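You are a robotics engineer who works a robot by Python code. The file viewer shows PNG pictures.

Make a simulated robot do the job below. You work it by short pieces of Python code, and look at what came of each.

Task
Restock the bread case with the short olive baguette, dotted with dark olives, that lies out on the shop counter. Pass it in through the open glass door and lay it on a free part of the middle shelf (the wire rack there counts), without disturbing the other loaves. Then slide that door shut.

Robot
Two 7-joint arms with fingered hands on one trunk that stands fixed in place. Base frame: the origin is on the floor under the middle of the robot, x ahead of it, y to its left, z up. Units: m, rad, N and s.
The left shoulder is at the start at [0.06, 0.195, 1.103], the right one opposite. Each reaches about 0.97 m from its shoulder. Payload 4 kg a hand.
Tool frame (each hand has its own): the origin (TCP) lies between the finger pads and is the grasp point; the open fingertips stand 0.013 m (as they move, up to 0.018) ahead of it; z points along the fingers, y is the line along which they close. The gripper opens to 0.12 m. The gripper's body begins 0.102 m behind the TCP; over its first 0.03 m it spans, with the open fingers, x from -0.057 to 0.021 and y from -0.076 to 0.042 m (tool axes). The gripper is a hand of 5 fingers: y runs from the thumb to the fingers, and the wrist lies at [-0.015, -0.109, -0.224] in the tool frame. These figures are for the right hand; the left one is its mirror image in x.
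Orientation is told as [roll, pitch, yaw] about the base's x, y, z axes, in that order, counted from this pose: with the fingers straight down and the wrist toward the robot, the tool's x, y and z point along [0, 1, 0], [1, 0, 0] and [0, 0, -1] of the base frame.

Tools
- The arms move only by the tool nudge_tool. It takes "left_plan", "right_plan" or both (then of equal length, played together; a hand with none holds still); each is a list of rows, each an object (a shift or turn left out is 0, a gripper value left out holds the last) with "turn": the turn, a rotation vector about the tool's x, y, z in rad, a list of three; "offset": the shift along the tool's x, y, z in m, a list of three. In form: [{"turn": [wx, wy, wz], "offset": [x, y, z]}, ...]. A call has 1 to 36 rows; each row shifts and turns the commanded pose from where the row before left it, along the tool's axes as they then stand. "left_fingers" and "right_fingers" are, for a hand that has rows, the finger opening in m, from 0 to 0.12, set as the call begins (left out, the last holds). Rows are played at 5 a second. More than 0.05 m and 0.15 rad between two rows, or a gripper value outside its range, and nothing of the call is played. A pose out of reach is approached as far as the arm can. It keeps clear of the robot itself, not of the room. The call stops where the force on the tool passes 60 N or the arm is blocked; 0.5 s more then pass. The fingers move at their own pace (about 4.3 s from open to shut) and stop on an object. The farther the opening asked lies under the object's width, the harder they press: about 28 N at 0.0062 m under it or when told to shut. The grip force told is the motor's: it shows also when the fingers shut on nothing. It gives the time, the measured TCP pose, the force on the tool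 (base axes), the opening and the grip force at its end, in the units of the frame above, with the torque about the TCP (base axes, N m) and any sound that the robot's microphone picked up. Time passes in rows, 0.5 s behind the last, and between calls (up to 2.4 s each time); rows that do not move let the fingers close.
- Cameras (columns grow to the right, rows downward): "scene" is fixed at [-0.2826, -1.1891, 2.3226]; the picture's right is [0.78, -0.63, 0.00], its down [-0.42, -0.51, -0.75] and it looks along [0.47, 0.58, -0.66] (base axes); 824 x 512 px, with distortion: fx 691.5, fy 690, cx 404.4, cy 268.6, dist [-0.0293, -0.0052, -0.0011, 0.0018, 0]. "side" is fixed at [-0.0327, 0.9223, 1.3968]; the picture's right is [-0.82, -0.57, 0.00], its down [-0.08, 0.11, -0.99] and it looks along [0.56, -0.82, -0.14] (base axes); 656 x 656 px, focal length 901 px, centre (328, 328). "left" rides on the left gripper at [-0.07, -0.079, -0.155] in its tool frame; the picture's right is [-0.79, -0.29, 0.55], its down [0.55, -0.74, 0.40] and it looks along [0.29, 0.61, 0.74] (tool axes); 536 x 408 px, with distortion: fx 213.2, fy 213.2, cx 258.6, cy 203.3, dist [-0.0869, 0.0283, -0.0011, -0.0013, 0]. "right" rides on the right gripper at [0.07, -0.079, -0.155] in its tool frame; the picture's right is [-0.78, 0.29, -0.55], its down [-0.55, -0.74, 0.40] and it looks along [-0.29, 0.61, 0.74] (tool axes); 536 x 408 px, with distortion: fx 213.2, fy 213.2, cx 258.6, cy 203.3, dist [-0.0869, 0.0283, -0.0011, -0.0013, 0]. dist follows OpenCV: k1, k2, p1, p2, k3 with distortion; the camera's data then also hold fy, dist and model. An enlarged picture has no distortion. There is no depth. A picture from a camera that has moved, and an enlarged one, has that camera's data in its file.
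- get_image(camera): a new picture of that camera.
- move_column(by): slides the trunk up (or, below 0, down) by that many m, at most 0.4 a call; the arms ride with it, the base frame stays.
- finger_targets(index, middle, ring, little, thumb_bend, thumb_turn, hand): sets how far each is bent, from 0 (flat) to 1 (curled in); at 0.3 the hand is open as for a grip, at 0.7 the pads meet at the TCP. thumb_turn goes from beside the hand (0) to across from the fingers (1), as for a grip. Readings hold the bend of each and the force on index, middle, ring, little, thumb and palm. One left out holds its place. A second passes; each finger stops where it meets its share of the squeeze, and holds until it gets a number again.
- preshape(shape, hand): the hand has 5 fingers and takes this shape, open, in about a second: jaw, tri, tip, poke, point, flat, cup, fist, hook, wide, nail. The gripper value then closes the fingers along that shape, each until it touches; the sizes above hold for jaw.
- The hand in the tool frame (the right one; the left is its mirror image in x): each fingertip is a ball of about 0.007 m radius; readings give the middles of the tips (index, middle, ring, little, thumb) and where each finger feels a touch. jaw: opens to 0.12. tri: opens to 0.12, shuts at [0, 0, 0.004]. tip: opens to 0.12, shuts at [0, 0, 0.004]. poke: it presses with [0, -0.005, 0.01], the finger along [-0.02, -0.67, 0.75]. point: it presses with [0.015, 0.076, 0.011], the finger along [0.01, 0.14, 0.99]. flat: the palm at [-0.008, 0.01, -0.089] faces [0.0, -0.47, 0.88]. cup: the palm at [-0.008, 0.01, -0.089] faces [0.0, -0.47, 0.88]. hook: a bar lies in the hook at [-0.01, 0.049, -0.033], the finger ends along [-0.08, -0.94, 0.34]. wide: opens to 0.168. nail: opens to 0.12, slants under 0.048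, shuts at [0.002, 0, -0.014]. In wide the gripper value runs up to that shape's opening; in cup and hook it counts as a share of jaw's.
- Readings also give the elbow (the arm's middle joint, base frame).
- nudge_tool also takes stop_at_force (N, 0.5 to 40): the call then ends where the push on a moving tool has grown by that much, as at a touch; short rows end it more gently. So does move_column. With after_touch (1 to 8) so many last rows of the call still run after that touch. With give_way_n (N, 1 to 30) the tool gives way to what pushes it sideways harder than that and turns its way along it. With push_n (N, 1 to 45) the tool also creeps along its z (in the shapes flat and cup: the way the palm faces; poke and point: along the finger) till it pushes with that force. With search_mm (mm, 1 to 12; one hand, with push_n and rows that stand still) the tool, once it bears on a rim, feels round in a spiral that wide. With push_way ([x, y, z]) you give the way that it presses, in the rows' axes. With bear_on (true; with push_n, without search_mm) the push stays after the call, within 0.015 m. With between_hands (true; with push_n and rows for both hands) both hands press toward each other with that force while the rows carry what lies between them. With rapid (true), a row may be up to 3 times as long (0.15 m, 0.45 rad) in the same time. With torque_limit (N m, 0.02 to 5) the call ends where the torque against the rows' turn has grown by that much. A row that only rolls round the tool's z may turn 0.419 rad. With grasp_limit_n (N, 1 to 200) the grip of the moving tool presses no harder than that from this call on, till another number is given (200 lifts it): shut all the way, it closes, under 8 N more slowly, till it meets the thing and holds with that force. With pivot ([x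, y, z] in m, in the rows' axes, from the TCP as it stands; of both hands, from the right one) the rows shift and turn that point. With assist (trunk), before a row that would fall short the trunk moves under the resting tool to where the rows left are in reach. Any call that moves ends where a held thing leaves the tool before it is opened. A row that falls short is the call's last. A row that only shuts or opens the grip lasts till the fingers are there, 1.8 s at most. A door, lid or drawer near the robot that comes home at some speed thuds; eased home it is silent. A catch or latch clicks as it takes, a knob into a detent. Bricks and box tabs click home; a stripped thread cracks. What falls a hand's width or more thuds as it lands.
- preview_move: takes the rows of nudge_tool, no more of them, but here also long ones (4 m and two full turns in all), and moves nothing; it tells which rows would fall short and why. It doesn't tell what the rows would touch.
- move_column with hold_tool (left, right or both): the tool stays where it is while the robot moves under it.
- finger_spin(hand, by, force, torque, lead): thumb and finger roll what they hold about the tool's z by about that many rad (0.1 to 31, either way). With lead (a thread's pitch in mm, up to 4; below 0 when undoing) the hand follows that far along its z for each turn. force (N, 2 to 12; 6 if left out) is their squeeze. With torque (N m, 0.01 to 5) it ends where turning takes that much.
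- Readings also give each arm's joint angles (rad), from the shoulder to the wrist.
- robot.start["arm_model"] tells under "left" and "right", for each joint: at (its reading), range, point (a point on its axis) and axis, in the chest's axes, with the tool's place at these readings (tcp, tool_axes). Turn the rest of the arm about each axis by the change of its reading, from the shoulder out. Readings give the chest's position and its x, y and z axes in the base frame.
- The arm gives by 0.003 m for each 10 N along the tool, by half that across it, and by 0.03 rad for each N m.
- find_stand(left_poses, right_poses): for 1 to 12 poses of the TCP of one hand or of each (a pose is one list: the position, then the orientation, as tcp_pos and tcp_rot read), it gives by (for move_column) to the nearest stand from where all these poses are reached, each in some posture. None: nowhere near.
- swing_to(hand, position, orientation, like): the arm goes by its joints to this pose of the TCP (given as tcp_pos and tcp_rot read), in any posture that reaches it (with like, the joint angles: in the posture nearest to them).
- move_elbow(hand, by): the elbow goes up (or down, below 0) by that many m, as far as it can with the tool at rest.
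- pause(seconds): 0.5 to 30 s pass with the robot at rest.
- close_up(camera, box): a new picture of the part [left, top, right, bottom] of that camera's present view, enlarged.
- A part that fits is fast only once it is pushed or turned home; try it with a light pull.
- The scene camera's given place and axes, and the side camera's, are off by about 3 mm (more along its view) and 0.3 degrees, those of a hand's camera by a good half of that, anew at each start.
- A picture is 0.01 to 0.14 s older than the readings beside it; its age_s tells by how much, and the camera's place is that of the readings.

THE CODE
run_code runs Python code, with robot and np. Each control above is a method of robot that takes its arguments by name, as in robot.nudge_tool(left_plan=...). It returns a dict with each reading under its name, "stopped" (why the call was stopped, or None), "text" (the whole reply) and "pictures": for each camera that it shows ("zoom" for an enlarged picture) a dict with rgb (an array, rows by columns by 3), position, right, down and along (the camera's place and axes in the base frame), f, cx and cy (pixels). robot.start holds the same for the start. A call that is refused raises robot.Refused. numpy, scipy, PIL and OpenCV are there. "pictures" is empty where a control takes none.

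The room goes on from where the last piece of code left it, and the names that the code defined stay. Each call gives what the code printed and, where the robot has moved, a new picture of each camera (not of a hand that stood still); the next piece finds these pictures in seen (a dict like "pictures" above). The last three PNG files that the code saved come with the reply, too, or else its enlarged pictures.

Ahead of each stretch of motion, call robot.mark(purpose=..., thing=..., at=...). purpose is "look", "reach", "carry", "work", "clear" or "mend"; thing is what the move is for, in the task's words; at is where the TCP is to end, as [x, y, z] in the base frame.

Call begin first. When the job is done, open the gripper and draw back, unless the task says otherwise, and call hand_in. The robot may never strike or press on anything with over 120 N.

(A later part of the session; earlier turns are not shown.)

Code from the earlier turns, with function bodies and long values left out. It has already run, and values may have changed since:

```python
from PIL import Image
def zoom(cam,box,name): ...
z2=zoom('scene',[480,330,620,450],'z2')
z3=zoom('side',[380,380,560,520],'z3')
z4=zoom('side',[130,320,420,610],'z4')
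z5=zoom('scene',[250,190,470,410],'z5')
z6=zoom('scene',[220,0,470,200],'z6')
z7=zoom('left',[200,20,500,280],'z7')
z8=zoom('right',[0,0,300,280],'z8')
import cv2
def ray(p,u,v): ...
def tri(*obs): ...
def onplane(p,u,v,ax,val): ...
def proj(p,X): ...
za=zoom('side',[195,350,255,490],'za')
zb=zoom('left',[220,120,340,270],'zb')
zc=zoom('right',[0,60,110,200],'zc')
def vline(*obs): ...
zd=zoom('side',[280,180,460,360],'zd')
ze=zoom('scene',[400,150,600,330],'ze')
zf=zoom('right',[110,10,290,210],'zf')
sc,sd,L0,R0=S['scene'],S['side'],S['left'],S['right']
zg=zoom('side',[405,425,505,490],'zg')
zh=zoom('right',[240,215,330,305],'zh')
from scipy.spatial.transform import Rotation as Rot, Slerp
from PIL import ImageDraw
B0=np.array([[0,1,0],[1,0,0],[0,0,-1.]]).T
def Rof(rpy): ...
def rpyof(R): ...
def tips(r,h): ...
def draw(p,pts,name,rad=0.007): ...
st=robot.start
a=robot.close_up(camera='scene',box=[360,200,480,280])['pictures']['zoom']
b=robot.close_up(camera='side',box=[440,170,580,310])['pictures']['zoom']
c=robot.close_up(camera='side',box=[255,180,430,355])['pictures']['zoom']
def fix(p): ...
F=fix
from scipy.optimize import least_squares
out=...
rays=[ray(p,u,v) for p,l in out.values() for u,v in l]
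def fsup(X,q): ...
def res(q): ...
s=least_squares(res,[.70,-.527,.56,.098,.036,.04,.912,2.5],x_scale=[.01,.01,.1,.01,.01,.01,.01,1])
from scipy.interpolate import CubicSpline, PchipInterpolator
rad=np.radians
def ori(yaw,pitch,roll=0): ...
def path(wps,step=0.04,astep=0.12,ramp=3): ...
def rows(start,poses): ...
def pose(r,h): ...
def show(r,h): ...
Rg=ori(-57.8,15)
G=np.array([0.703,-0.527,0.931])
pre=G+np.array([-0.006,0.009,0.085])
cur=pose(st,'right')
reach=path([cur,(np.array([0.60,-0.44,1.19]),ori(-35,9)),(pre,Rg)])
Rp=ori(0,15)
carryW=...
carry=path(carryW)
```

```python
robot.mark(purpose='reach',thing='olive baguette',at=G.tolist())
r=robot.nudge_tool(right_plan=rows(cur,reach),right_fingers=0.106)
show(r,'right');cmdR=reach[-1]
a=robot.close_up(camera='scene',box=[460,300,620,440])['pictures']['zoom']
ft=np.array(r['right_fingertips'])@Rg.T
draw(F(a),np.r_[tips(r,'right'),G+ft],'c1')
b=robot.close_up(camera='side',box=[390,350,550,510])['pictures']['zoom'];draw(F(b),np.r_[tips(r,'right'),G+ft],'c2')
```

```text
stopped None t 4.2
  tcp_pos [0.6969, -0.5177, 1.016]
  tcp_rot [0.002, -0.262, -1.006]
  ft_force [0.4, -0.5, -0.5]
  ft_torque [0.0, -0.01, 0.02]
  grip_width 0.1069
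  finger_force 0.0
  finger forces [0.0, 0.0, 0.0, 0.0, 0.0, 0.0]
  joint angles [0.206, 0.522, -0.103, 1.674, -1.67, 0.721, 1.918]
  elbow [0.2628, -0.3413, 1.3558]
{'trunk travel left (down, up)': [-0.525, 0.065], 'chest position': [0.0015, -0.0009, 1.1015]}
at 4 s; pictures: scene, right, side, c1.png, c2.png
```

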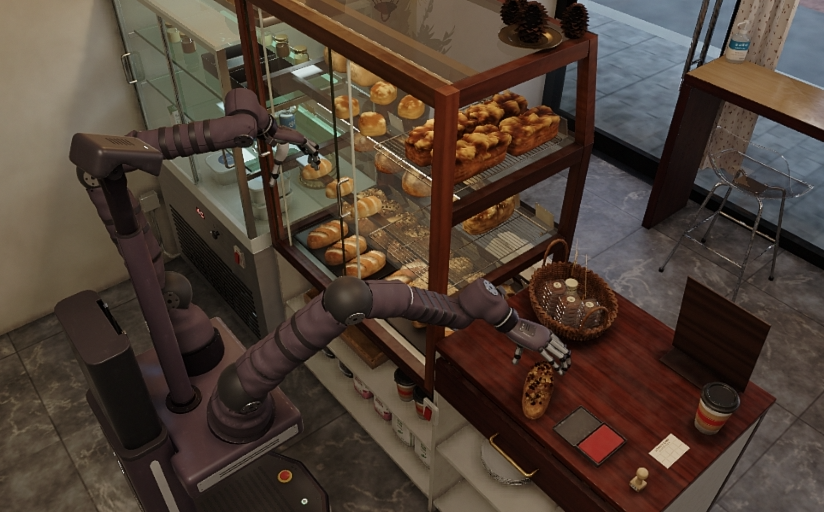

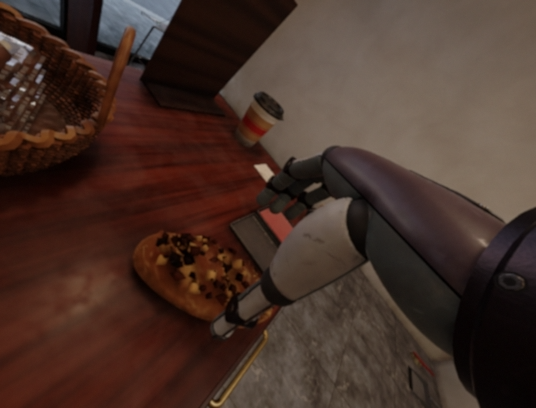

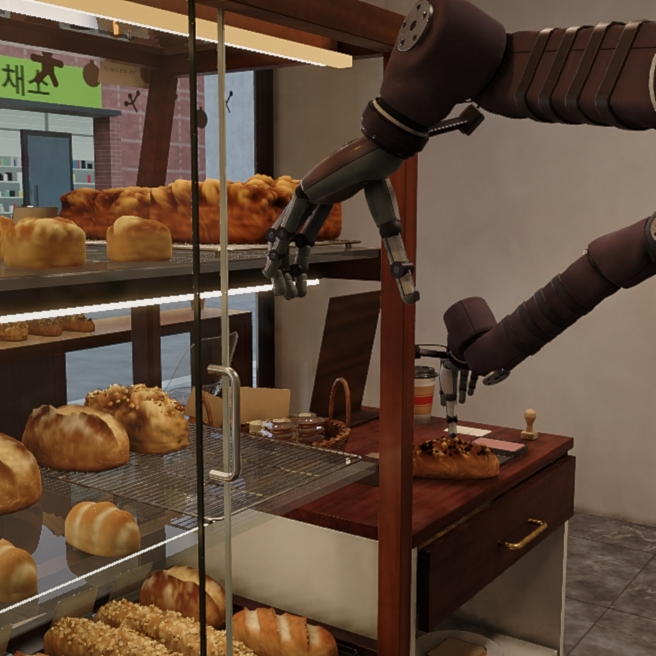

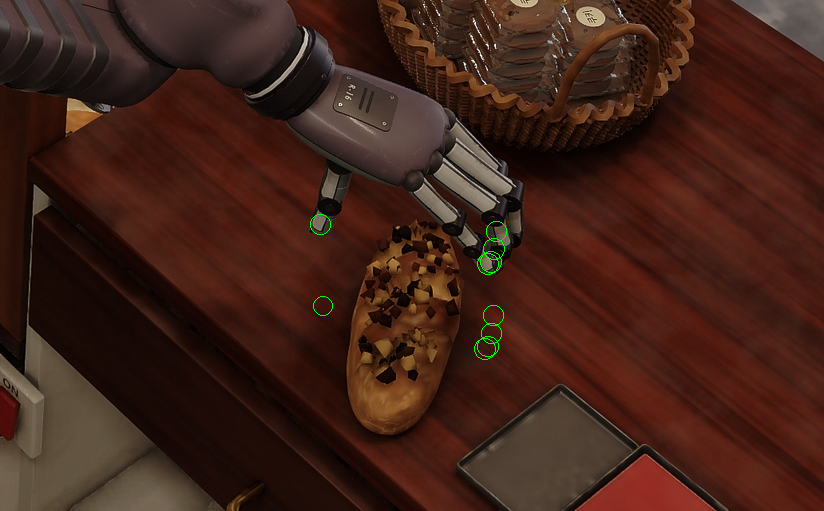

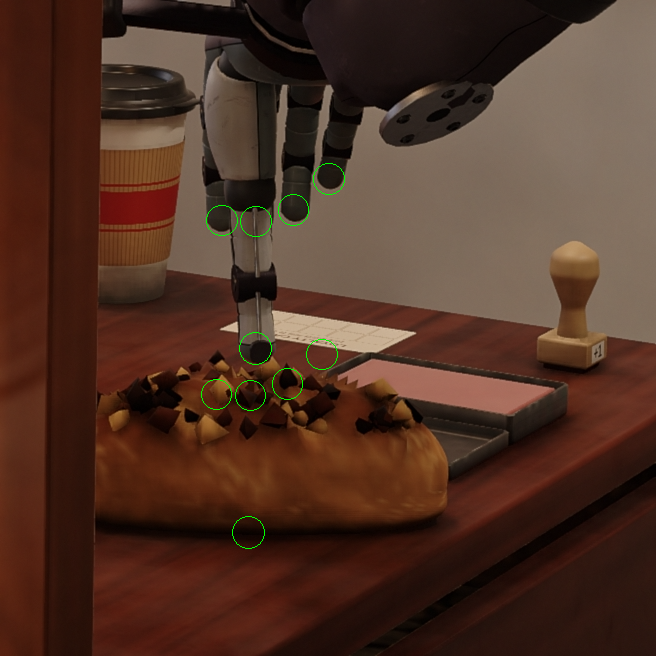

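```python
hz=robot.close_up(camera='right',box=[115,205,295,345])['pictures']['zoom']
def loafpts(q,hs=(0,)):
    cx,cy,th,A,B,H,zc_,e=q;o=[]
    for t in np.linspace(0,2*np.pi,48,endpoint=False):
        c_,s_=np.cos(t),np.sin(t)
        u=A*np.sign(c_)*abs(c_)**(2/e);v=B*np.sign(s_)*abs(s_)**(2/e)
        o.append([cx+u*np.cos(th)-v*np.sin(th),cy+u*np.sin(th)+v*np.cos(th),zc_])
        if s_>0:o.append([cx+u*np.cos(th),cy+u*np.sin(th),zc_+H*s_**(2/e)])
    return np.array(o)
draw(hz,loafpts(s.x),'c1',0.0007)
zs=zoom('scene',[300,160,400,260],'c2')
zw=zoom('side',[400,200,656,420],'c3')
```

```text
at 4 s; pictures: c1.png, c2.png, c3.png
```

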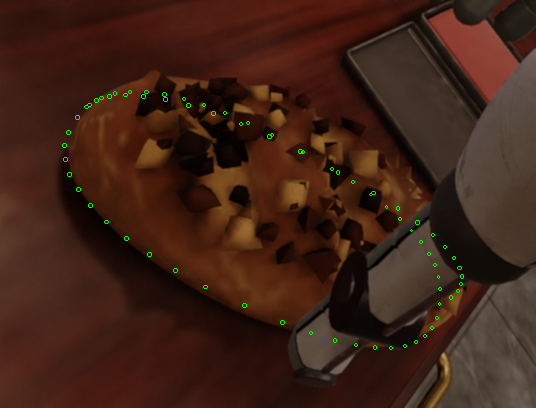

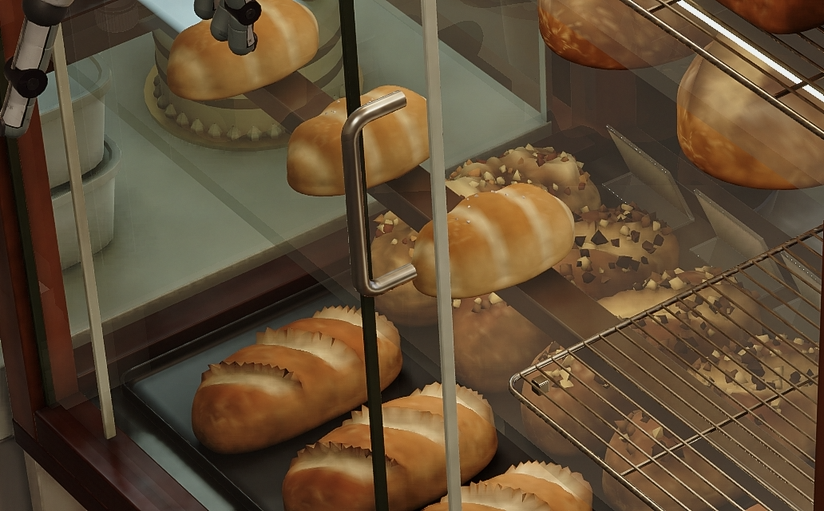

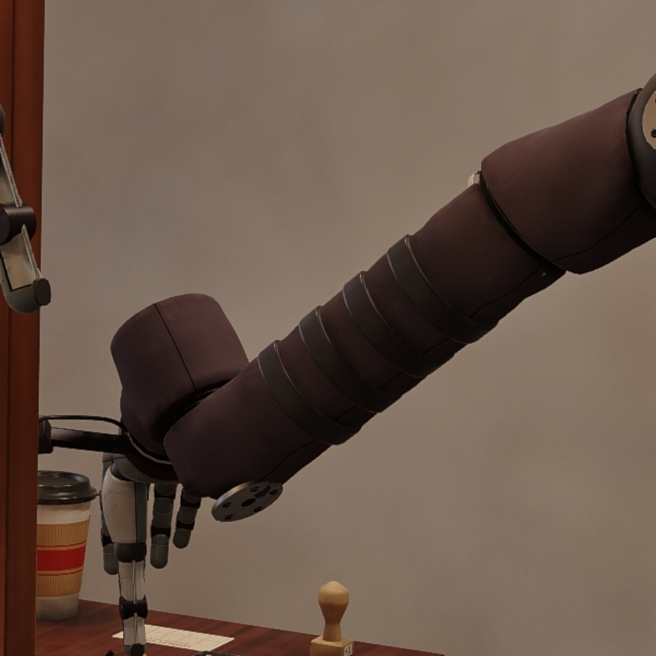

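```python
print('bar',vline((F(za),379,200),(F(za),382,500),(zb,245,211),(zb,280,239),(F(zs),352,150),(F(zs),361,270)))
print('handle base',tri((F(za),255,90),(zb,207,152),(F(zs),400,100)))
print('glass corner',onplane(z7,428,143,2,1.012))
Rg=ori(-57.8,22);G=np.array([0.6997,-0.5232,0.9365])
down=path([cmdR,(G,Rg)],step=0.025,ramp=2)
r=robot.nudge_tool(right_plan=rows(cmdR,down),right_fingers=0.10);cmdR=down[-1]
show(r,'right');print(tips(r,'right'))
if r['stopped'] is None and np.linalg.norm(r['right_ft_force'])<4 and max(r['right_finger forces'])<1.5:
    r=robot.nudge_tool(right_plan=[{}],right_fingers=0.045,grasp_limit_n=12)
    show(r,'right');print(tips(r,'right'));print(r['text'])
```

```text
bar (array([0.5977, 0.1895]), array([ 0.0002, -0.0002, -0.0003,  0.0003, -0.0001,  0.    ]))
handle base (array([0.6346, 0.1904, 1.2179]), [0.0011, 0.0029, 0.0021])
glass corner [ 0.6562 -0.1948  1.012 ]
stopped None t 5.7
  tcp_pos [0.6982, -0.5234, 0.937]
  tcp_rot [0.0, -0.381, -1.008]
  ft_force [-0.2, 0.1, 0.2]
  ft_torque [0.01, 0.02, 0.03]
  grip_width 0.0987
  finger_force 0.0
  finger forces [0.0, 0.1, 0.0, 0.1, 0.0, 0.0]
  joint angles [0.25, 0.642, -0.166, 1.751, -2.086, 0.757, 2.358]
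  elbow [0.2932, -0.3476, 1.3232]
{'trunk travel left (down, up)': [-0.525, 0.065], 'chest position': [0.0015, -0.0009, 1.1015]}
[[ 0.7325 -0.5658  0.9546]
 [ 0.7182 -0.5758  0.9531]
 [ 0.7046 -0.5829  0.9586]
 [ 0.689  -0.5883  0.9726]
 [ 0.6698 -0.4794  0.9123]]
stopped None t 7.1
  tcp_pos [0.698, -0.5235, 0.9371]
  tcp_rot [0.003, -0.378, -1.007]
  ft_force [0.1, -0.7, 1.4]
  ft_torque [0.06, -0.01, 0.0]
  grip_width 0.0637
  finger_force 12.1
  finger forces [6.5, 3.7, 1.5, 0.1, 10.0, 0.0]
  joint angles [0.25, 0.642, -0.164, 1.751, -2.084, 0.756, 2.356]
  elbow [0.2932, -0.3476, 1.3232]
{'trunk travel left (down, up)': [-0.525, 0.065], 'chest position': [0.0015, -0.0008, 1.1015]}
[[ 0.7243 -0.5532  0.9485]
 [ 0.7098 -0.5616  0.9478]
 [ 0.6929 -0.568   0.9504]
 [ 0.6775 -0.5704  0.9637]
 [ 0.68   -0.4926  0.9181]]
time: 7.1
left_tcp_pos: [0.4557, 0.179, 1.3124]
left_tcp_rot: [0.0, 0.002, 0.0]
left_ft_force: [-0.6, 0.0, -0.5]
left_mean force: [-0.09, -0.09, -0.01]
left_ft_torque: [0.02, -0.02, -0.01]
left_grip_width: 0.1196
left_finger_force: 0.1
left_shape: jaw
left_bend: [0.3, 0.3, 0.3, 0.3, 0.3, 0.97]
left_finger forces: [0.0, 0.0, 0.0, 0.0, 0.1, 0.0]
left_fingertips: [[-0.0055, 0.0669, 0.0051], [0.0112, 0.0674, 0.0046], [0.0277, 0.0679, 0.0003], [0.0432, 0.0686, -0.0178], [0.0005, -0.0666, 0.0012]]
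left_joint angles: [-0.318, -0.222, 0.265, 1.845, -0.597, 1.157, 0.618]
left_elbow: [0.0176, 0.3182, 1.4322]
right_tcp_pos: [0.698, -0.5235, 0.9371]
right_tcp_rot: [0.003, -0.378, -1.007]
right_ft_force: [0.1, -0.7, 1.4]
right_mean force: [0.17, -0.43, 0.84]
right_ft_torque: [0.06, -0.01, 0.0]
right_grip_width: 0.0637
right_finger_force: 12.1
right_shape: jaw
right_bend: [0.48, 0.49, 0.51, 0.53, 0.49, 1.0]
right_finger forces: [6.5, 3.7, 1.5, 0.1, 10.0, 0.0]
right_fingertips: [[0.0064, 0.0406, 0.0039], [-0.0104, 0.0397, 0.0042], [-0.0281, 0.0373, 0.0004], [-0.0423, 0.0365, -0.0143], [0.0013, -0.0402, 0.0045]]
right_touch: [[0.0062, 0.0347, 0.0042], [-0.0106, 0.0341, 0.003], [-0.0269, 0.0322, -0.001], -, [0.0009, -0.0363, 0.0075]]
right_joint angles: [0.25, 0.642, -0.164, 1.751, -2.084, 0.756, 2.356]
right_elbow: [0.2932, -0.3476, 1.3232]
right joints allow a turn about the tool's z of: [1.745, -2.618]
trunk travel left (down, up): [-0.525, 0.065]
chest position: [0.0015, -0.0008, 1.1015]
chest axes: [[1.0, 0.0, -0.0015], [0.0, 1.0, 0.0004], [0.0015, -0.0004, 1.0]]
at 7 s; pictures: scene, right, side
```

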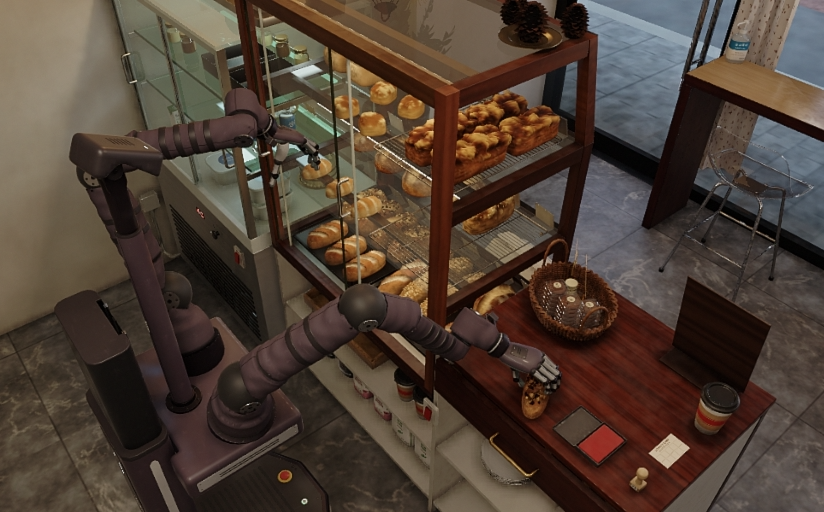

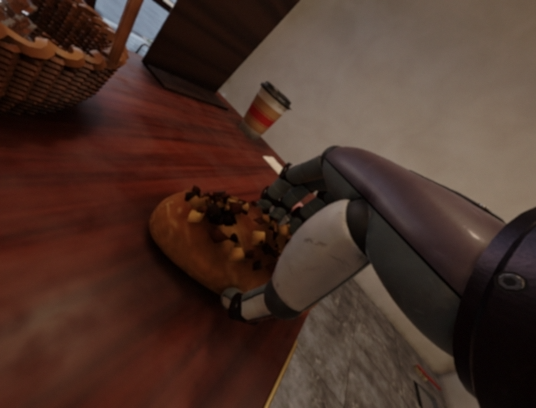

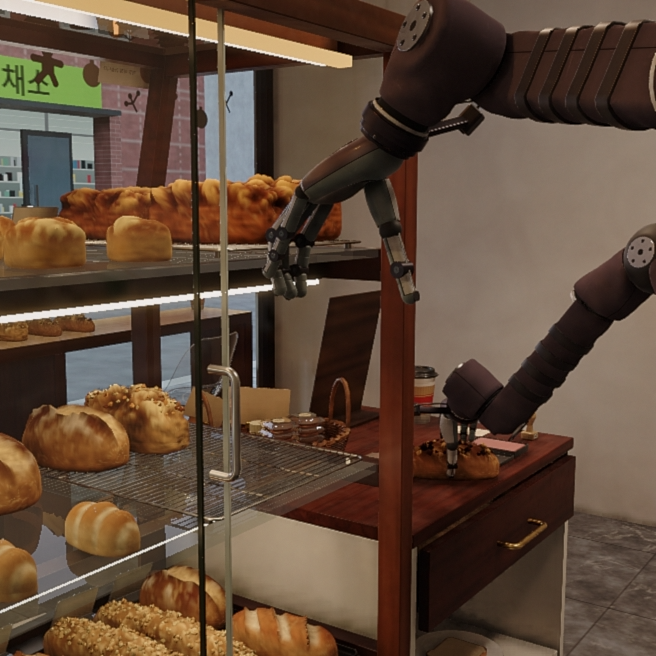

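```python
g0=robot.close_up(camera='right',box=[135,170,335,325])['pictures']['zoom'];Image.fromarray(g0['rgb']).save('c1.png')
PL=np.array([0.75,-0.02,1.061])
robot.mark(purpose='carry',thing='olive baguette',at=PL.tolist())
up=path([cmdR,(G+np.array([-0.004,0.003,0.055]),Rg)],step=0.025,ramp=2)
r=robot.nudge_tool(right_plan=rows(cmdR,up));cmdR=up[-1]
show(r,'right');print(r['right_touch'])
g1=zoom('right',[135,170,335,325],'c2');g2=zoom('side',[390,350,550,510],'c3')
```

```text
stopped None t 8.4
  tcp_pos [0.6945, -0.5187, 0.9916]
  tcp_rot [0.002, -0.382, -1.008]
  ft_force [1.1, -0.4, -1.2]
  ft_torque [0.01, 0.02, -0.01]
  grip_width 0.0576
  finger_force 12.6
  finger forces [6.3, 3.4, 0.6, 0.1, 9.7, 0.1]
  joint angles [0.208, 0.546, -0.154, 1.768, -1.97, 0.759, 2.222]
  elbow [0.269, -0.3382, 1.3485]
{'trunk travel left (down, up)': [-0.525, 0.065], 'chest position': [0.0015, -0.0009, 1.1014]}
[[0.0055, 0.0328, 0.0049], [-0.0098, 0.0312, 0.0052], [-0.0262, 0.0291, 0.0002], None, [-0.0006, -0.0332, 0.0068]]
at 8 s; pictures: scene, right, side, c1.png, c2.png, c3.png
```

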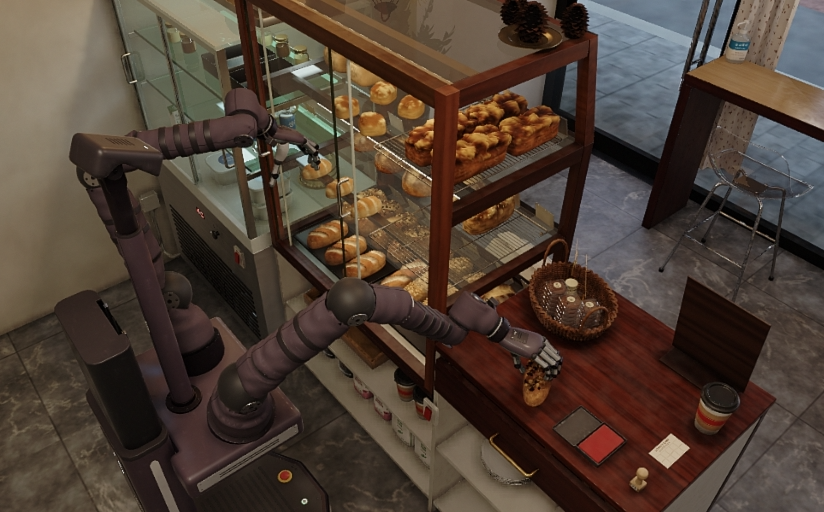

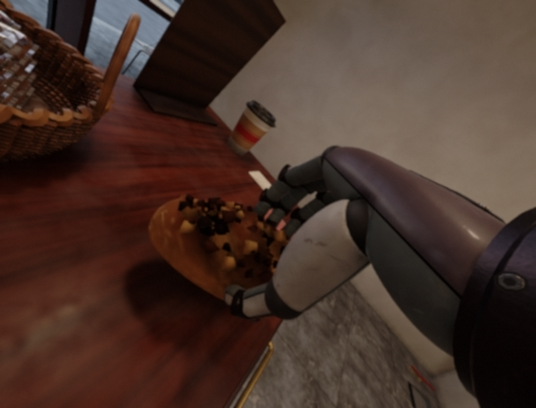

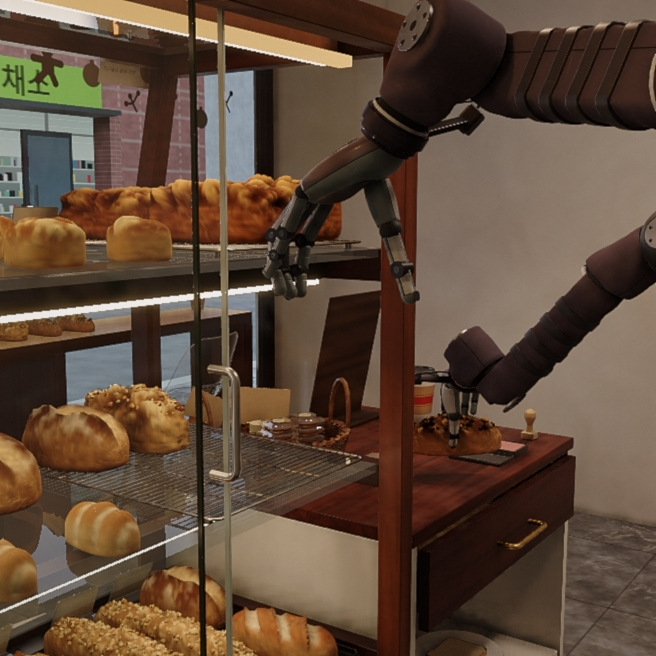

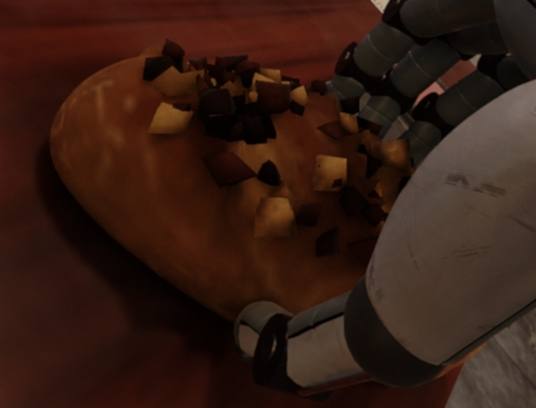

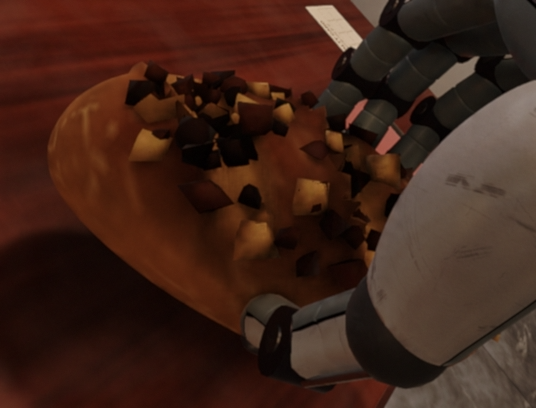

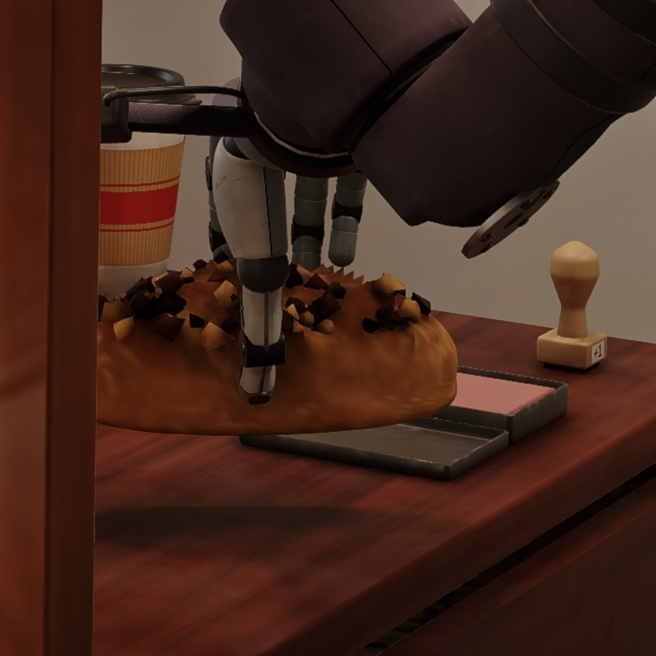

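```python
r=robot.pause(seconds=1.0);show(r,'right');print(r['right_touch'],r['right_mean force'],r['right_fingertips'])
g3=zoom('right',[135,170,335,325],'c2');g4=zoom('side',[390,350,550,510],'c3');g5=zoom('scene',[480,330,600,420],'c1')
```

```text
stopped None t 9.4
  tcp_pos [0.6946, -0.5189, 0.9915]
  tcp_rot [0.002, -0.382, -1.008]
  ft_force [-0.4, -0.7, -1.4]
  ft_torque [0.04, 0.04, 0.01]
  grip_width 0.057
  finger_force 12.1
  finger forces [6.3, 3.5, 0.5, 0.1, 9.8, 0.1]
  joint angles [0.208, 0.546, -0.154, 1.768, -1.97, 0.759, 2.224]
  elbow [0.269, -0.3382, 1.3485]
{'trunk travel left (down, up)': [-0.525, 0.065], 'chest position': [0.0015, -0.0009, 1.1014]}
[[0.0064, 0.0326, 0.0046], [-0.009, 0.0312, 0.0051], [-0.0273, 0.0285, 0.0001], None, [0.0003, -0.0332, 0.0063]] [-0.22, -0.07, -1.15] [[0.0064, 0.0373, 0.0052], [-0.0105, 0.0356, 0.0046], [-0.028, 0.0335, 0.0003], [-0.0434, 0.0326, -0.015], [0.0013, -0.0383, 0.0041]]
at 9 s; pictures: scene, side, c2.png, c3.png, c1.png
```

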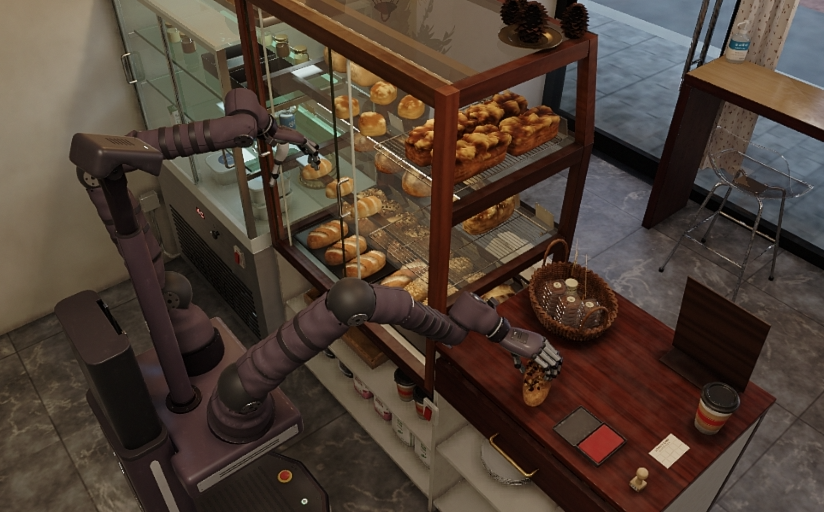

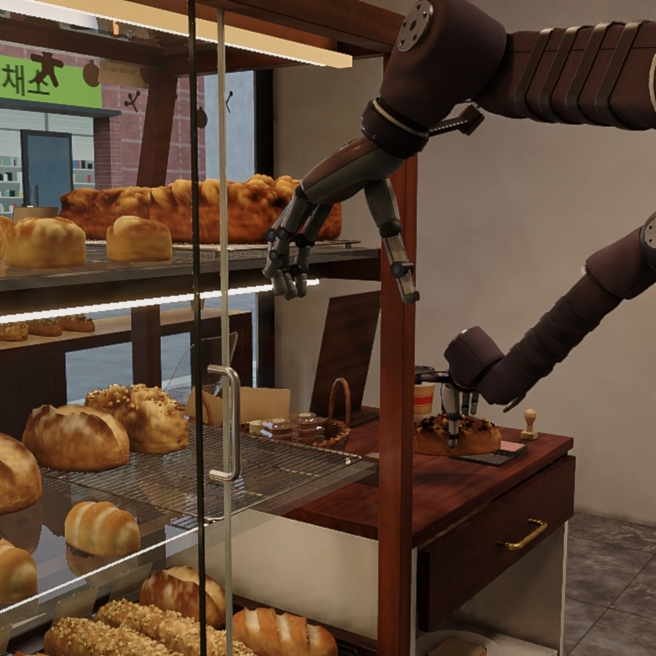

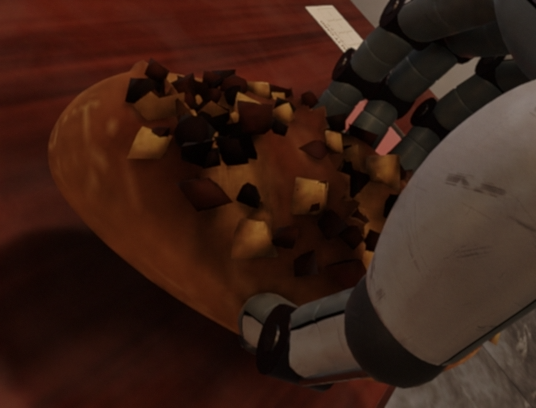

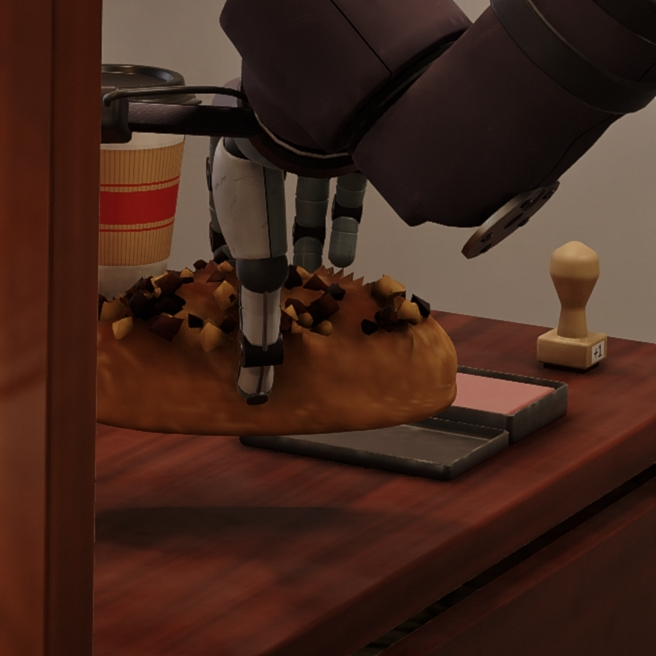

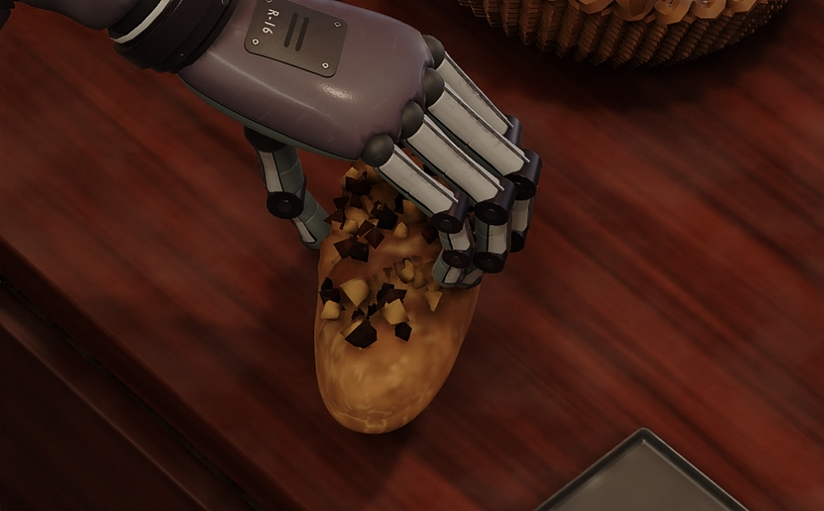

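```python
def flow(p,q,pts,w=31):
    A=cv2.cvtColor(p['rgb'],cv2.COLOR_RGB2GRAY);B=cv2.cvtColor(q['rgb'],cv2.COLOR_RGB2GRAY)
    P=np.array(pts,np.float32)[:,None];Q,s_,e=cv2.calcOpticalFlowPyrLK(A,B,P,None,winSize=(w,w),maxLevel=3)
    return (Q-P)[:,0]
pts=[(150,145),(205,193),(250,196),(310,195),(255,238),(305,264),(60,130),(140,90),(385,168),(315,148),(275,335),(345,70)]
print(g1['f']);print(np.c_[pts,flow(g1,g3,pts)])
pts2=[(122,325),(212,335),(388,285),(420,305),(370,323),(300,318),(330,275),(440,330),(445,405),(130,425),(300,432),(260,352),(345,255),(575,250)]
print(g2['f']);print(np.c_[pts2,flow(g2,g4,pts2)])
# cross-section of the loaf as it lay: triangulated olives
Rl=np.array([[np.cos(.5614),np.sin(.5614),0],[np.sin(.5614),-np.cos(.5614),0],[0,0,1]]);C=np.array([.6983,-.5304,.9])
before=[((hz,155,152),(F(zg),92,296)),((hz,200,198),(F(zg),163,294)),((hz,241,233),(F(zg),238,308)),((hz,293,195),(F(zg),256,247)),((hz,287,252),(F(zg),297,306))]
after=[((g3,148,144),(F(g4),122,327)),((g3,205,193),(F(g4),171,327)),((g3,253,238),(F(g4),211,336))]
for o in before:X,e=tri(*o);print(Rl@(X-C),e)
d=np.array(r['right_tcp_pos'])-np.array([0.698,-0.5235,0.9371])
for o in after:X,e=tri(*o);print('after',Rl@(X-d-C),e)
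print((tips(r,'right')-d-C)@Rl.T)
```

```text
537.1
[[150.     145.      -0.3112  -2.4144]
 [205.     193.      -0.9356  -1.9962]
 [250.     196.      -1.2191  -1.2794]
 [310.     195.      -0.9256  -0.7074]
 [255.     238.      -1.8312  -1.4391]
 [305.     264.      -2.6272   0.234 ]
 [ 60.     130.       1.6375  -4.1945]
 [140.      90.       0.2071  -2.1822]
 [385.     168.      -0.297    0.5332]
 [315.     148.      -0.6791  -0.5377]
 [275.     335.      -1.8522  -1.3851]
 [345.      70.       0.2097   0.7667]]
3694.8
[[122.     325.      -1.1519  -0.3316]
 [212.     335.      -1.7223   0.2755]
 [388.     285.      -0.5918   1.6868]
 [420.     305.      -0.2555   1.9641]
 [370.     323.      -1.1128   1.6554]
 [300.     318.      -1.313    0.9761]
 [330.     275.       0.1241   1.1413]
 [440.     330.      -0.645    1.7008]
 [445.     405.       0.5209   0.2402]
 [130.     425.       0.2979  -0.1581]
 [300.     432.       2.9899   0.6571]
 [260.     352.      -1.6859   0.0196]
 [345.     255.       0.0922   0.8716]
 [575.     250.       0.0006  -0.003 ]]
[ 0.0605 -0.0179  0.0496] [0.0001, 0.0001]
[ 0.041  -0.0269  0.053 ] [0.0007, 0.0007]
[ 0.0215 -0.0297  0.0498] [0.0003, 0.0003]
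[ 0.0146 -0.017   0.0641] [0.0009, 0.0009]
[ 0.0045 -0.0289  0.0506] [0.0004, 0.0004]
after [ 0.0609 -0.0188  0.0396] [0.0002, 0.0002]
after [ 0.0403 -0.0258  0.0414] [0.0006, 0.0006]
after [ 0.0222 -0.0293  0.0388] [0.0003, 0.0003]
[[ 0.0099  0.0305  0.0462]
 [-0.007   0.0288  0.0461]
 [-0.0245  0.0253  0.0493]
 [-0.04    0.0188  0.0631]
 [ 0.0047 -0.04    0.019 ]]
at 9 s; pictures: none, as the robot has not moved
```

```python
feat=[([(hz,155,152),(F(zg),92,296),(g0,171,119)],[(g3,148,144),(F(g4),122,327)]),
([(hz,200,198),(F(zg),163,294),(g0,229,168)],[(g3,205,193),(F(g4),171,327)]),
([(hz,241,233),(F(zg),238,308),(g0,273,216)],[(g3,253,238),(F(g4),211,336)]),
([(hz,293,195),(F(zg),256,247),(g0,330,173)],[(g3,310,194)]),
([(hz,239,195),(F(zg),207,287),(g0,269,173)],[(g3,249,195)]),
([(F(z2),337,278),(F(zg),510,247)],[(F(g5),355,291),(F(g4),388,286)]),
([(F(z2),317,291),(F(zg),545,282)],[(F(g5),331,310),(F(g4),407,311)]),
([(F(z2),339,310),(F(zg),565,282)],[(F(g5),360,333),(F(g4),421,306)])]
Xs=[tri(*f[0]) for f in feat];print([e for _,e in Xs])
def rs(q):
    R=Rot.from_rotvec(Rl.T@q[:3]).as_matrix();o=[]
    for (X,_),f in zip(Xs,feat):
        Y=R@(X-C)+C+d+Rl.T@q[3:]
        for p,u,v in f[1]:
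            c0,dd=ray(p,u,v);o+=list(np.cross(Y-c0,dd))
    return np.array(o)
s2=least_squares(rs,np.zeros(6));print(np.degrees(s2.x[:3]),s2.x[3:],np.abs(s2.fun).max())
R_=Rot.from_rotvec(Rl.T@s2.x[:3]).as_matrix()
print('tips in loaf frame now',((tips(r,'right')-d-C-Rl.T@s2.x[3:])@R_)@Rl.T)
print('loaf up in uvz',Rl@R_@[0,0,1])
```

```text
[[0.0002, 0.0004, 0.0005], [0.0004, 0.001, 0.0007], [0.0001, 0.0005, 0.0004], [0.0007, 0.0011, 0.0006], [0.0001, 0.0004, 0.0005], [0.0012, 0.0012], [0.0007, 0.0007], [0.0002, 0.0002]]
[-7.3574 -2.7153 -2.497 ] [-0.0031  0.0042 -0.0052] 0.0015049835593013983
tips in loaf frame now [[ 0.0119  0.0322  0.0482]
 [-0.0051  0.0311  0.0475]
 [-0.0229  0.0287  0.0502]
 [-0.0392  0.0247  0.064 ]
 [ 0.0046 -0.041   0.03  ]]
loaf up in uvz [ 0.05   -0.1269  0.9906]
at 9 s; pictures: none, as the robot has not moved
```

```python
def fk(h,q,chest=np.array([0.0015,-0.0009,1.1015])):
    m=st['arm_model'][h];R=np.eye(3);t=np.zeros(3);P=[];A=[]
    for i in range(7):
        p=np.array(m['point'][i]);a=np.array(m['axis'][i]);P.append(R@p+t+chest);A.append(R@a)
        Ri=Rot.from_rotvec(a*(q[i]-m['at'][i])).as_matrix();t=t+R@(p-Ri@p);R=R@Ri
    return R@np.array(m['tcp'])+t+chest,R@np.array(m['tool_axes']).T,np.array(P),np.array(A)
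def ik(h,q,p,Q):
    q=np.array(q,float)
    for _ in range(60):
        x,R,P,A=fk(h,q);e=np.r_[p-x,0.3*Rot.from_matrix(Q@R.T).as_rotvec()]
        if np.linalg.norm(e)<1e-4:break
        J=np.r_[np.cross(A,x-P).T,0.3*A.T];q+=J.T@np.linalg.solve(J@J.T+1e-4*np.eye(6),e)
    return q
def ori2(yaw,pitch,roll): # lean about the level closing line, then a small pitch
    return Rot.from_euler('z',rad(yaw)).as_matrix()@Rot.from_euler('x',rad(roll)).as_matrix()@Rot.from_euler('y',-rad(pitch)).as_matrix()@B0
W=np.array([-0.015,-0.109,-0.224])
ftc=np.array([[0.0064,0.042,0.0045],[-0.0104,0.042,0.0045],[-0.028,0.041,0.0004],[-0.0423,0.039,-0.0143],[0.001,-0.042,0.0045]])
for roll in (22,28,34):
    R2=ori2(-58,5,roll);G2=np.array([0.70,-0.529,0.9235])
    print('roll',roll,'wrist',G2+R2@W);print(((G2+ftc@R2.T)-C)@Rl.T)
    q=r['right_joint angles']
    Rp=ori2(-25,5,roll)
    cw=[(G2,R2),(G2+[-.008,.005,.06],R2),(np.array([0.57,-0.43,1.06]),ori2(-48,5,roll)),(np.array([0.49,-0.24,1.075]),ori2(-36,5,roll)),(np.array([0.52,-0.06,1.075]),ori2(-27,5,roll)),(np.array([0.63,-0.005,1.073]),Rp),(np.array([0.75,-0.005,1.064]),Rp)]
    ps=path([cmdR,(G,Rg),(G2,R2)])+path(cw)
    for i,(p,Q) in enumerate(ps):
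        q=ik('right',q,p,Q)
        if i%6==0 or i==len(ps)-1: x,_,P,A=fk('right',q);print(i,np.round(q,2),P[3],P[5],round(np.hypot(.656-P[5][0],1.328-P[5][2]),3))
    print(robot.preview_move(right_plan=rows(cmdR,ps[:36]))['text'],len(ps))
```

```text
roll 22 wrist [ 0.5524 -0.4701  1.116 ]
[[ 0.0083  0.042   0.0251]
 [-0.0073  0.0419  0.0188]
 [-0.0251  0.0405  0.016 ]
 [-0.0438  0.0372  0.024 ]
 [ 0.0063 -0.0417  0.0163]]
0 [ 0.21  0.57 -0.16  1.76 -1.99  0.76  2.25] [ 0.2766 -0.3396  1.3428] [ 0.5856 -0.3727  1.1462] 0.195
6 [ 0.49  0.59 -0.06  1.7  -2.21  0.31  2.6 ] [ 0.2608 -0.3915  1.3186] [ 0.5557 -0.463   1.1123] 0.238
12 [ 0.26  0.23 -0.22  1.98 -1.84  0.21  2.22] [ 0.1697 -0.3456  1.4036] [ 0.4811 -0.4405  1.2317] 0.2
18 [ 0.15 -0.23 -0.04  2.54 -1.85  0.32  2.21] [ 0.0172 -0.3116  1.4337] [ 0.3443 -0.2954  1.2658] 0.318
24 [-0.12 -0.01  0.32  2.53 -1.68  0.62  2.41] [ 0.0925 -0.3013  1.4384] [ 0.35   -0.1013  1.2672] 0.312
30 [-0.15  0.58  0.31  1.82 -1.62  0.69  2.12] [ 0.2798 -0.2467  1.3755] [ 0.5564 -0.0331  1.2595] 0.121
32 [-0.15  0.67  0.31  1.68 -1.58  0.69  2.03] [ 0.3034 -0.238   1.3564] [ 0.5946 -0.036   1.2562] 0.094
right hand would fall short: row 22 (row 22: joint 4, 7 at its end (1 is at the shoulder); short by 0.01 m and 0.0 rad; another posture of the arm reaches the last pose; with assist the robot looks for a place from which the rows are in reach)
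right fingertips at the last pose, as now bent (base frame): [[0.786, -0.015, 1.065], [0.778, -0.029, 1.058], [0.768, -0.044, 1.056], [0.758, -0.06, 1.064], [0.717, 0.014, 1.057]] 33
roll 28 wrist [ 0.5358 -0.4805  1.1051]
[[ 0.0081  0.042   0.0258]
 [-0.0067  0.0419  0.0179]
 [-0.0241  0.0405  0.0132]
 [-0.0436  0.0372  0.0192]
 [ 0.007  -0.0417  0.0168]]
0 [ 0.21  0.57 -0.16  1.76 -1.99  0.76  2.25] [ 0.2765 -0.3396  1.343 ] [ 0.5856 -0.3727  1.1465] 0.195
6 [ 0.57  0.6   0.01  1.71 -2.44  0.34  2.8 ] [ 0.255  -0.4049  1.3113] [ 0.5464 -0.461   1.0972] 0.255
12 [ 0.49  0.32 -0.08  1.86 -2.33  0.12  2.73] [ 0.1877 -0.3732  1.3807] [ 0.4952 -0.466   1.2042] 0.203
18 [ 0.47 -0.19 -0.04  2.35 -3.05  0.01  3.3 ] [ 0.0339 -0.3051  1.4376] [ 0.3436 -0.3403  1.2531] 0.321
24 [ 1.01 -0.4   1.    2.53 -2.81  0.04  3.47] [ 0.0245 -0.2004  1.4542] [ 0.3254 -0.1486  1.2565] 0.338
30 [ 2.09 -0.61  2.15  1.92 -2.65 -0.07  3.5 ] [ 0.1959 -0.1253  1.4217] [ 0.5098 -0.0499  1.2517] 0.165
33 [ 2.31 -0.75  2.28  1.65 -2.6  -0.16  3.46] [ 0.256  -0.1177  1.387 ] [ 0.5863 -0.0538  1.2453] 0.108
right hand would fall short: row 21, 22, 23, 24 (row 21: joint 4, 6 at its end (1 is at the shoulder); short by 0.023 m and 0.017 rad; another posture of the arm reaches the last pose; with assist the robot looks for a place from which the rows are in reach)
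right fingertips at the last pose, as now bent (base frame): [[0.785, -0.015, 1.066], [0.778, -0.028, 1.058], [0.768, -0.043, 1.054], [0.758, -0.06, 1.06], [0.717, 0.015, 1.058]] 34
roll 34 wrist [ 0.5203 -0.4903  1.0922]
[[ 0.0078  0.042   0.0264]
 [-0.0061  0.0419  0.017 ]
 [-0.0229  0.0405  0.0105]
 [-0.0429  0.0372  0.0145]
 [ 0.0077 -0.0417  0.0173]]
0 [ 0.21  0.58 -0.16  1.76 -1.99  0.76  2.25] [ 0.2771 -0.3398  1.3423] [ 0.5857 -0.3728  1.1451] 0.196
6 [ 0.7   0.62  0.11  1.71 -2.67  0.33  3.  ] [ 0.2423 -0.425   1.3014] [ 0.533  -0.4702  1.086 ] 0.271
12 [ 0.85  0.34  0.26  1.83 -2.75  0.11  3.09] [ 0.1684 -0.4058  1.3657] [ 0.4803 -0.4766  1.1914] 0.223
18 [ 3.    0.21  2.49  2.33 -3.33  0.03  3.56] [ 0.0201 -0.3427  1.4215] [ 0.3314 -0.3539  1.2403] 0.336
24 [ 3.95  0.28  3.93  2.57 -2.91  0.15  3.53] [ 0.0297 -0.2471  1.451 ] [ 0.3162 -0.1645  1.2436] 0.35
30 [ 5.41  0.51  5.5   1.96 -2.77  0.05  3.58] [ 0.2063 -0.1708  1.4239] [ 0.502  -0.0665  1.2389] 0.178
33 [ 5.63  0.66  5.65  1.68 -2.75 -0.04  3.56] [ 0.2641 -0.1644  1.3903] [ 0.5786 -0.0704  1.2324] 0.123
right hand would fall short: row 20, 21, 22, 23, 24 (row 20: joint 1, 4 at its end (1 is at the shoulder); short by 0.015 m and 0.017 rad; another posture of the arm reaches the last pose; with assist the robot looks for a place from which the rows are in reach)
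right fingertips at the last pose, as now bent (base frame): [[0.785, -0.015, 1.066], [0.778, -0.027, 1.057], [0.769, -0.042, 1.051], [0.758, -0.059, 1.055], [0.717, 0.015, 1.059]] 34
at 9 s; pictures: scene, side
```

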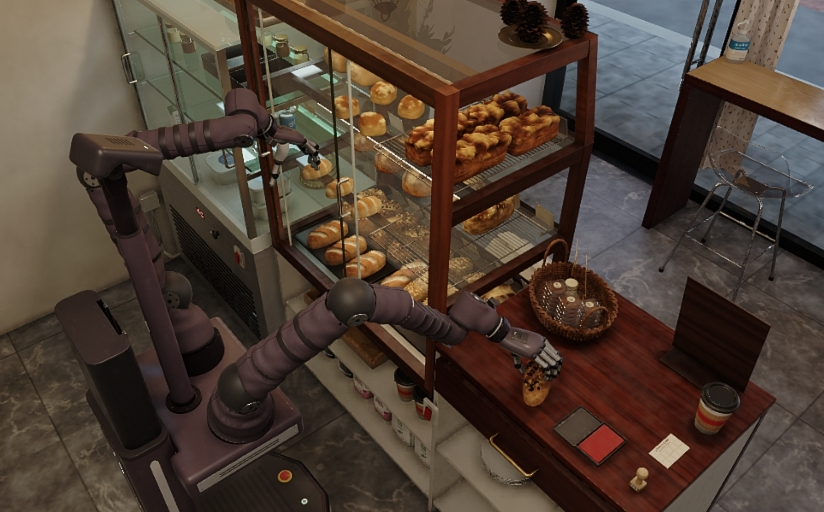

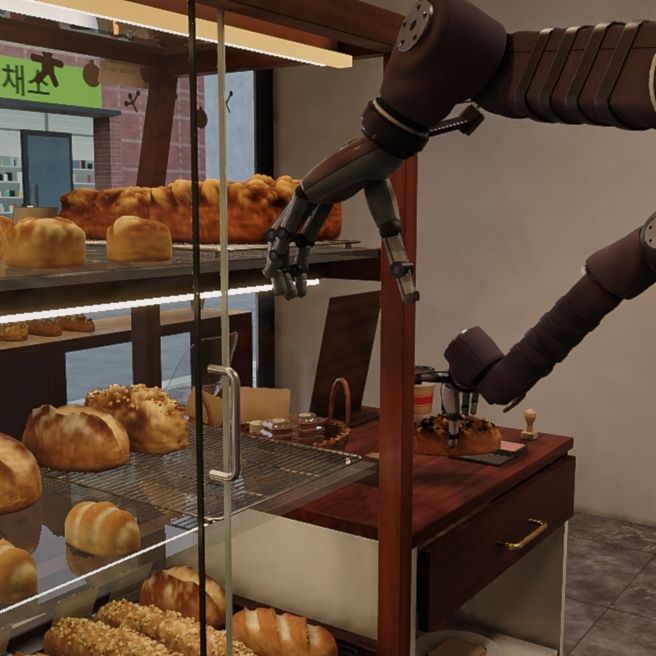

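```python
robot.mark(purpose='mend',thing='olive baguette',at=[0.697,-0.527,0.9245])
r=robot.move_column(by=-0.05,stop_at_force=3);show(r,'right')
r=robot.nudge_tool(right_plan=[{}],right_fingers=0.098);show(r,'right');print(r['left_tcp_pos'])
h1=zoom('right',[125,170,335,335],'c1');h2=zoom('side',[390,380,530,520],'c2');h3=zoom('scene',[480,340,600,430],'c3')
```

```text
stopped the force on the tool changed by as much as was asked; the commanded pose is now the measured one t 13.0
  tcp_pos [0.6949, -0.521, 0.946]
  tcp_rot [0.001, -0.379, -1.011]
  ft_force [-0.7, -1.0, 1.2]
  ft_torque [0.07, 0.03, 0.01]
  grip_width 0.0562
  finger_force 12.4
  finger forces [7.6, 3.3, 1.5, 0.1, 11.3, 0.0]
  joint angles [0.211, 0.543, -0.147, 1.766, -1.965, 0.761, 2.215]
  elbow [0.2704, -0.3397, 1.3035]
{'trunk travel left (down, up)': [-0.478, 0.112], 'chest position': [0.0016, -0.0014, 1.0562]}
stopped None t 14.2
  tcp_pos [0.695, -0.5207, 0.9456]
  tcp_rot [0.0, -0.381, -1.008]
  ft_force [-1.0, 1.0, 0.0]
  ft_torque [0.02, -0.01, 0.01]
  grip_width 0.098
  finger_force 0.0
  finger forces [0.0, 0.1, 0.0, 0.1, 0.1, 0.0]
  joint angles [0.211, 0.545, -0.147, 1.766, -1.969, 0.763, 2.217]
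  elbow [0.2701, -0.3396, 1.3022]
{'trunk travel left (down, up)': [-0.478, 0.112], 'chest position': [0.0017, -0.0014, 1.0561]}
[0.455, 0.179, 1.2665]
at 14 s; pictures: scene, right, left, side, c1.png, c2.png, c3.png
```

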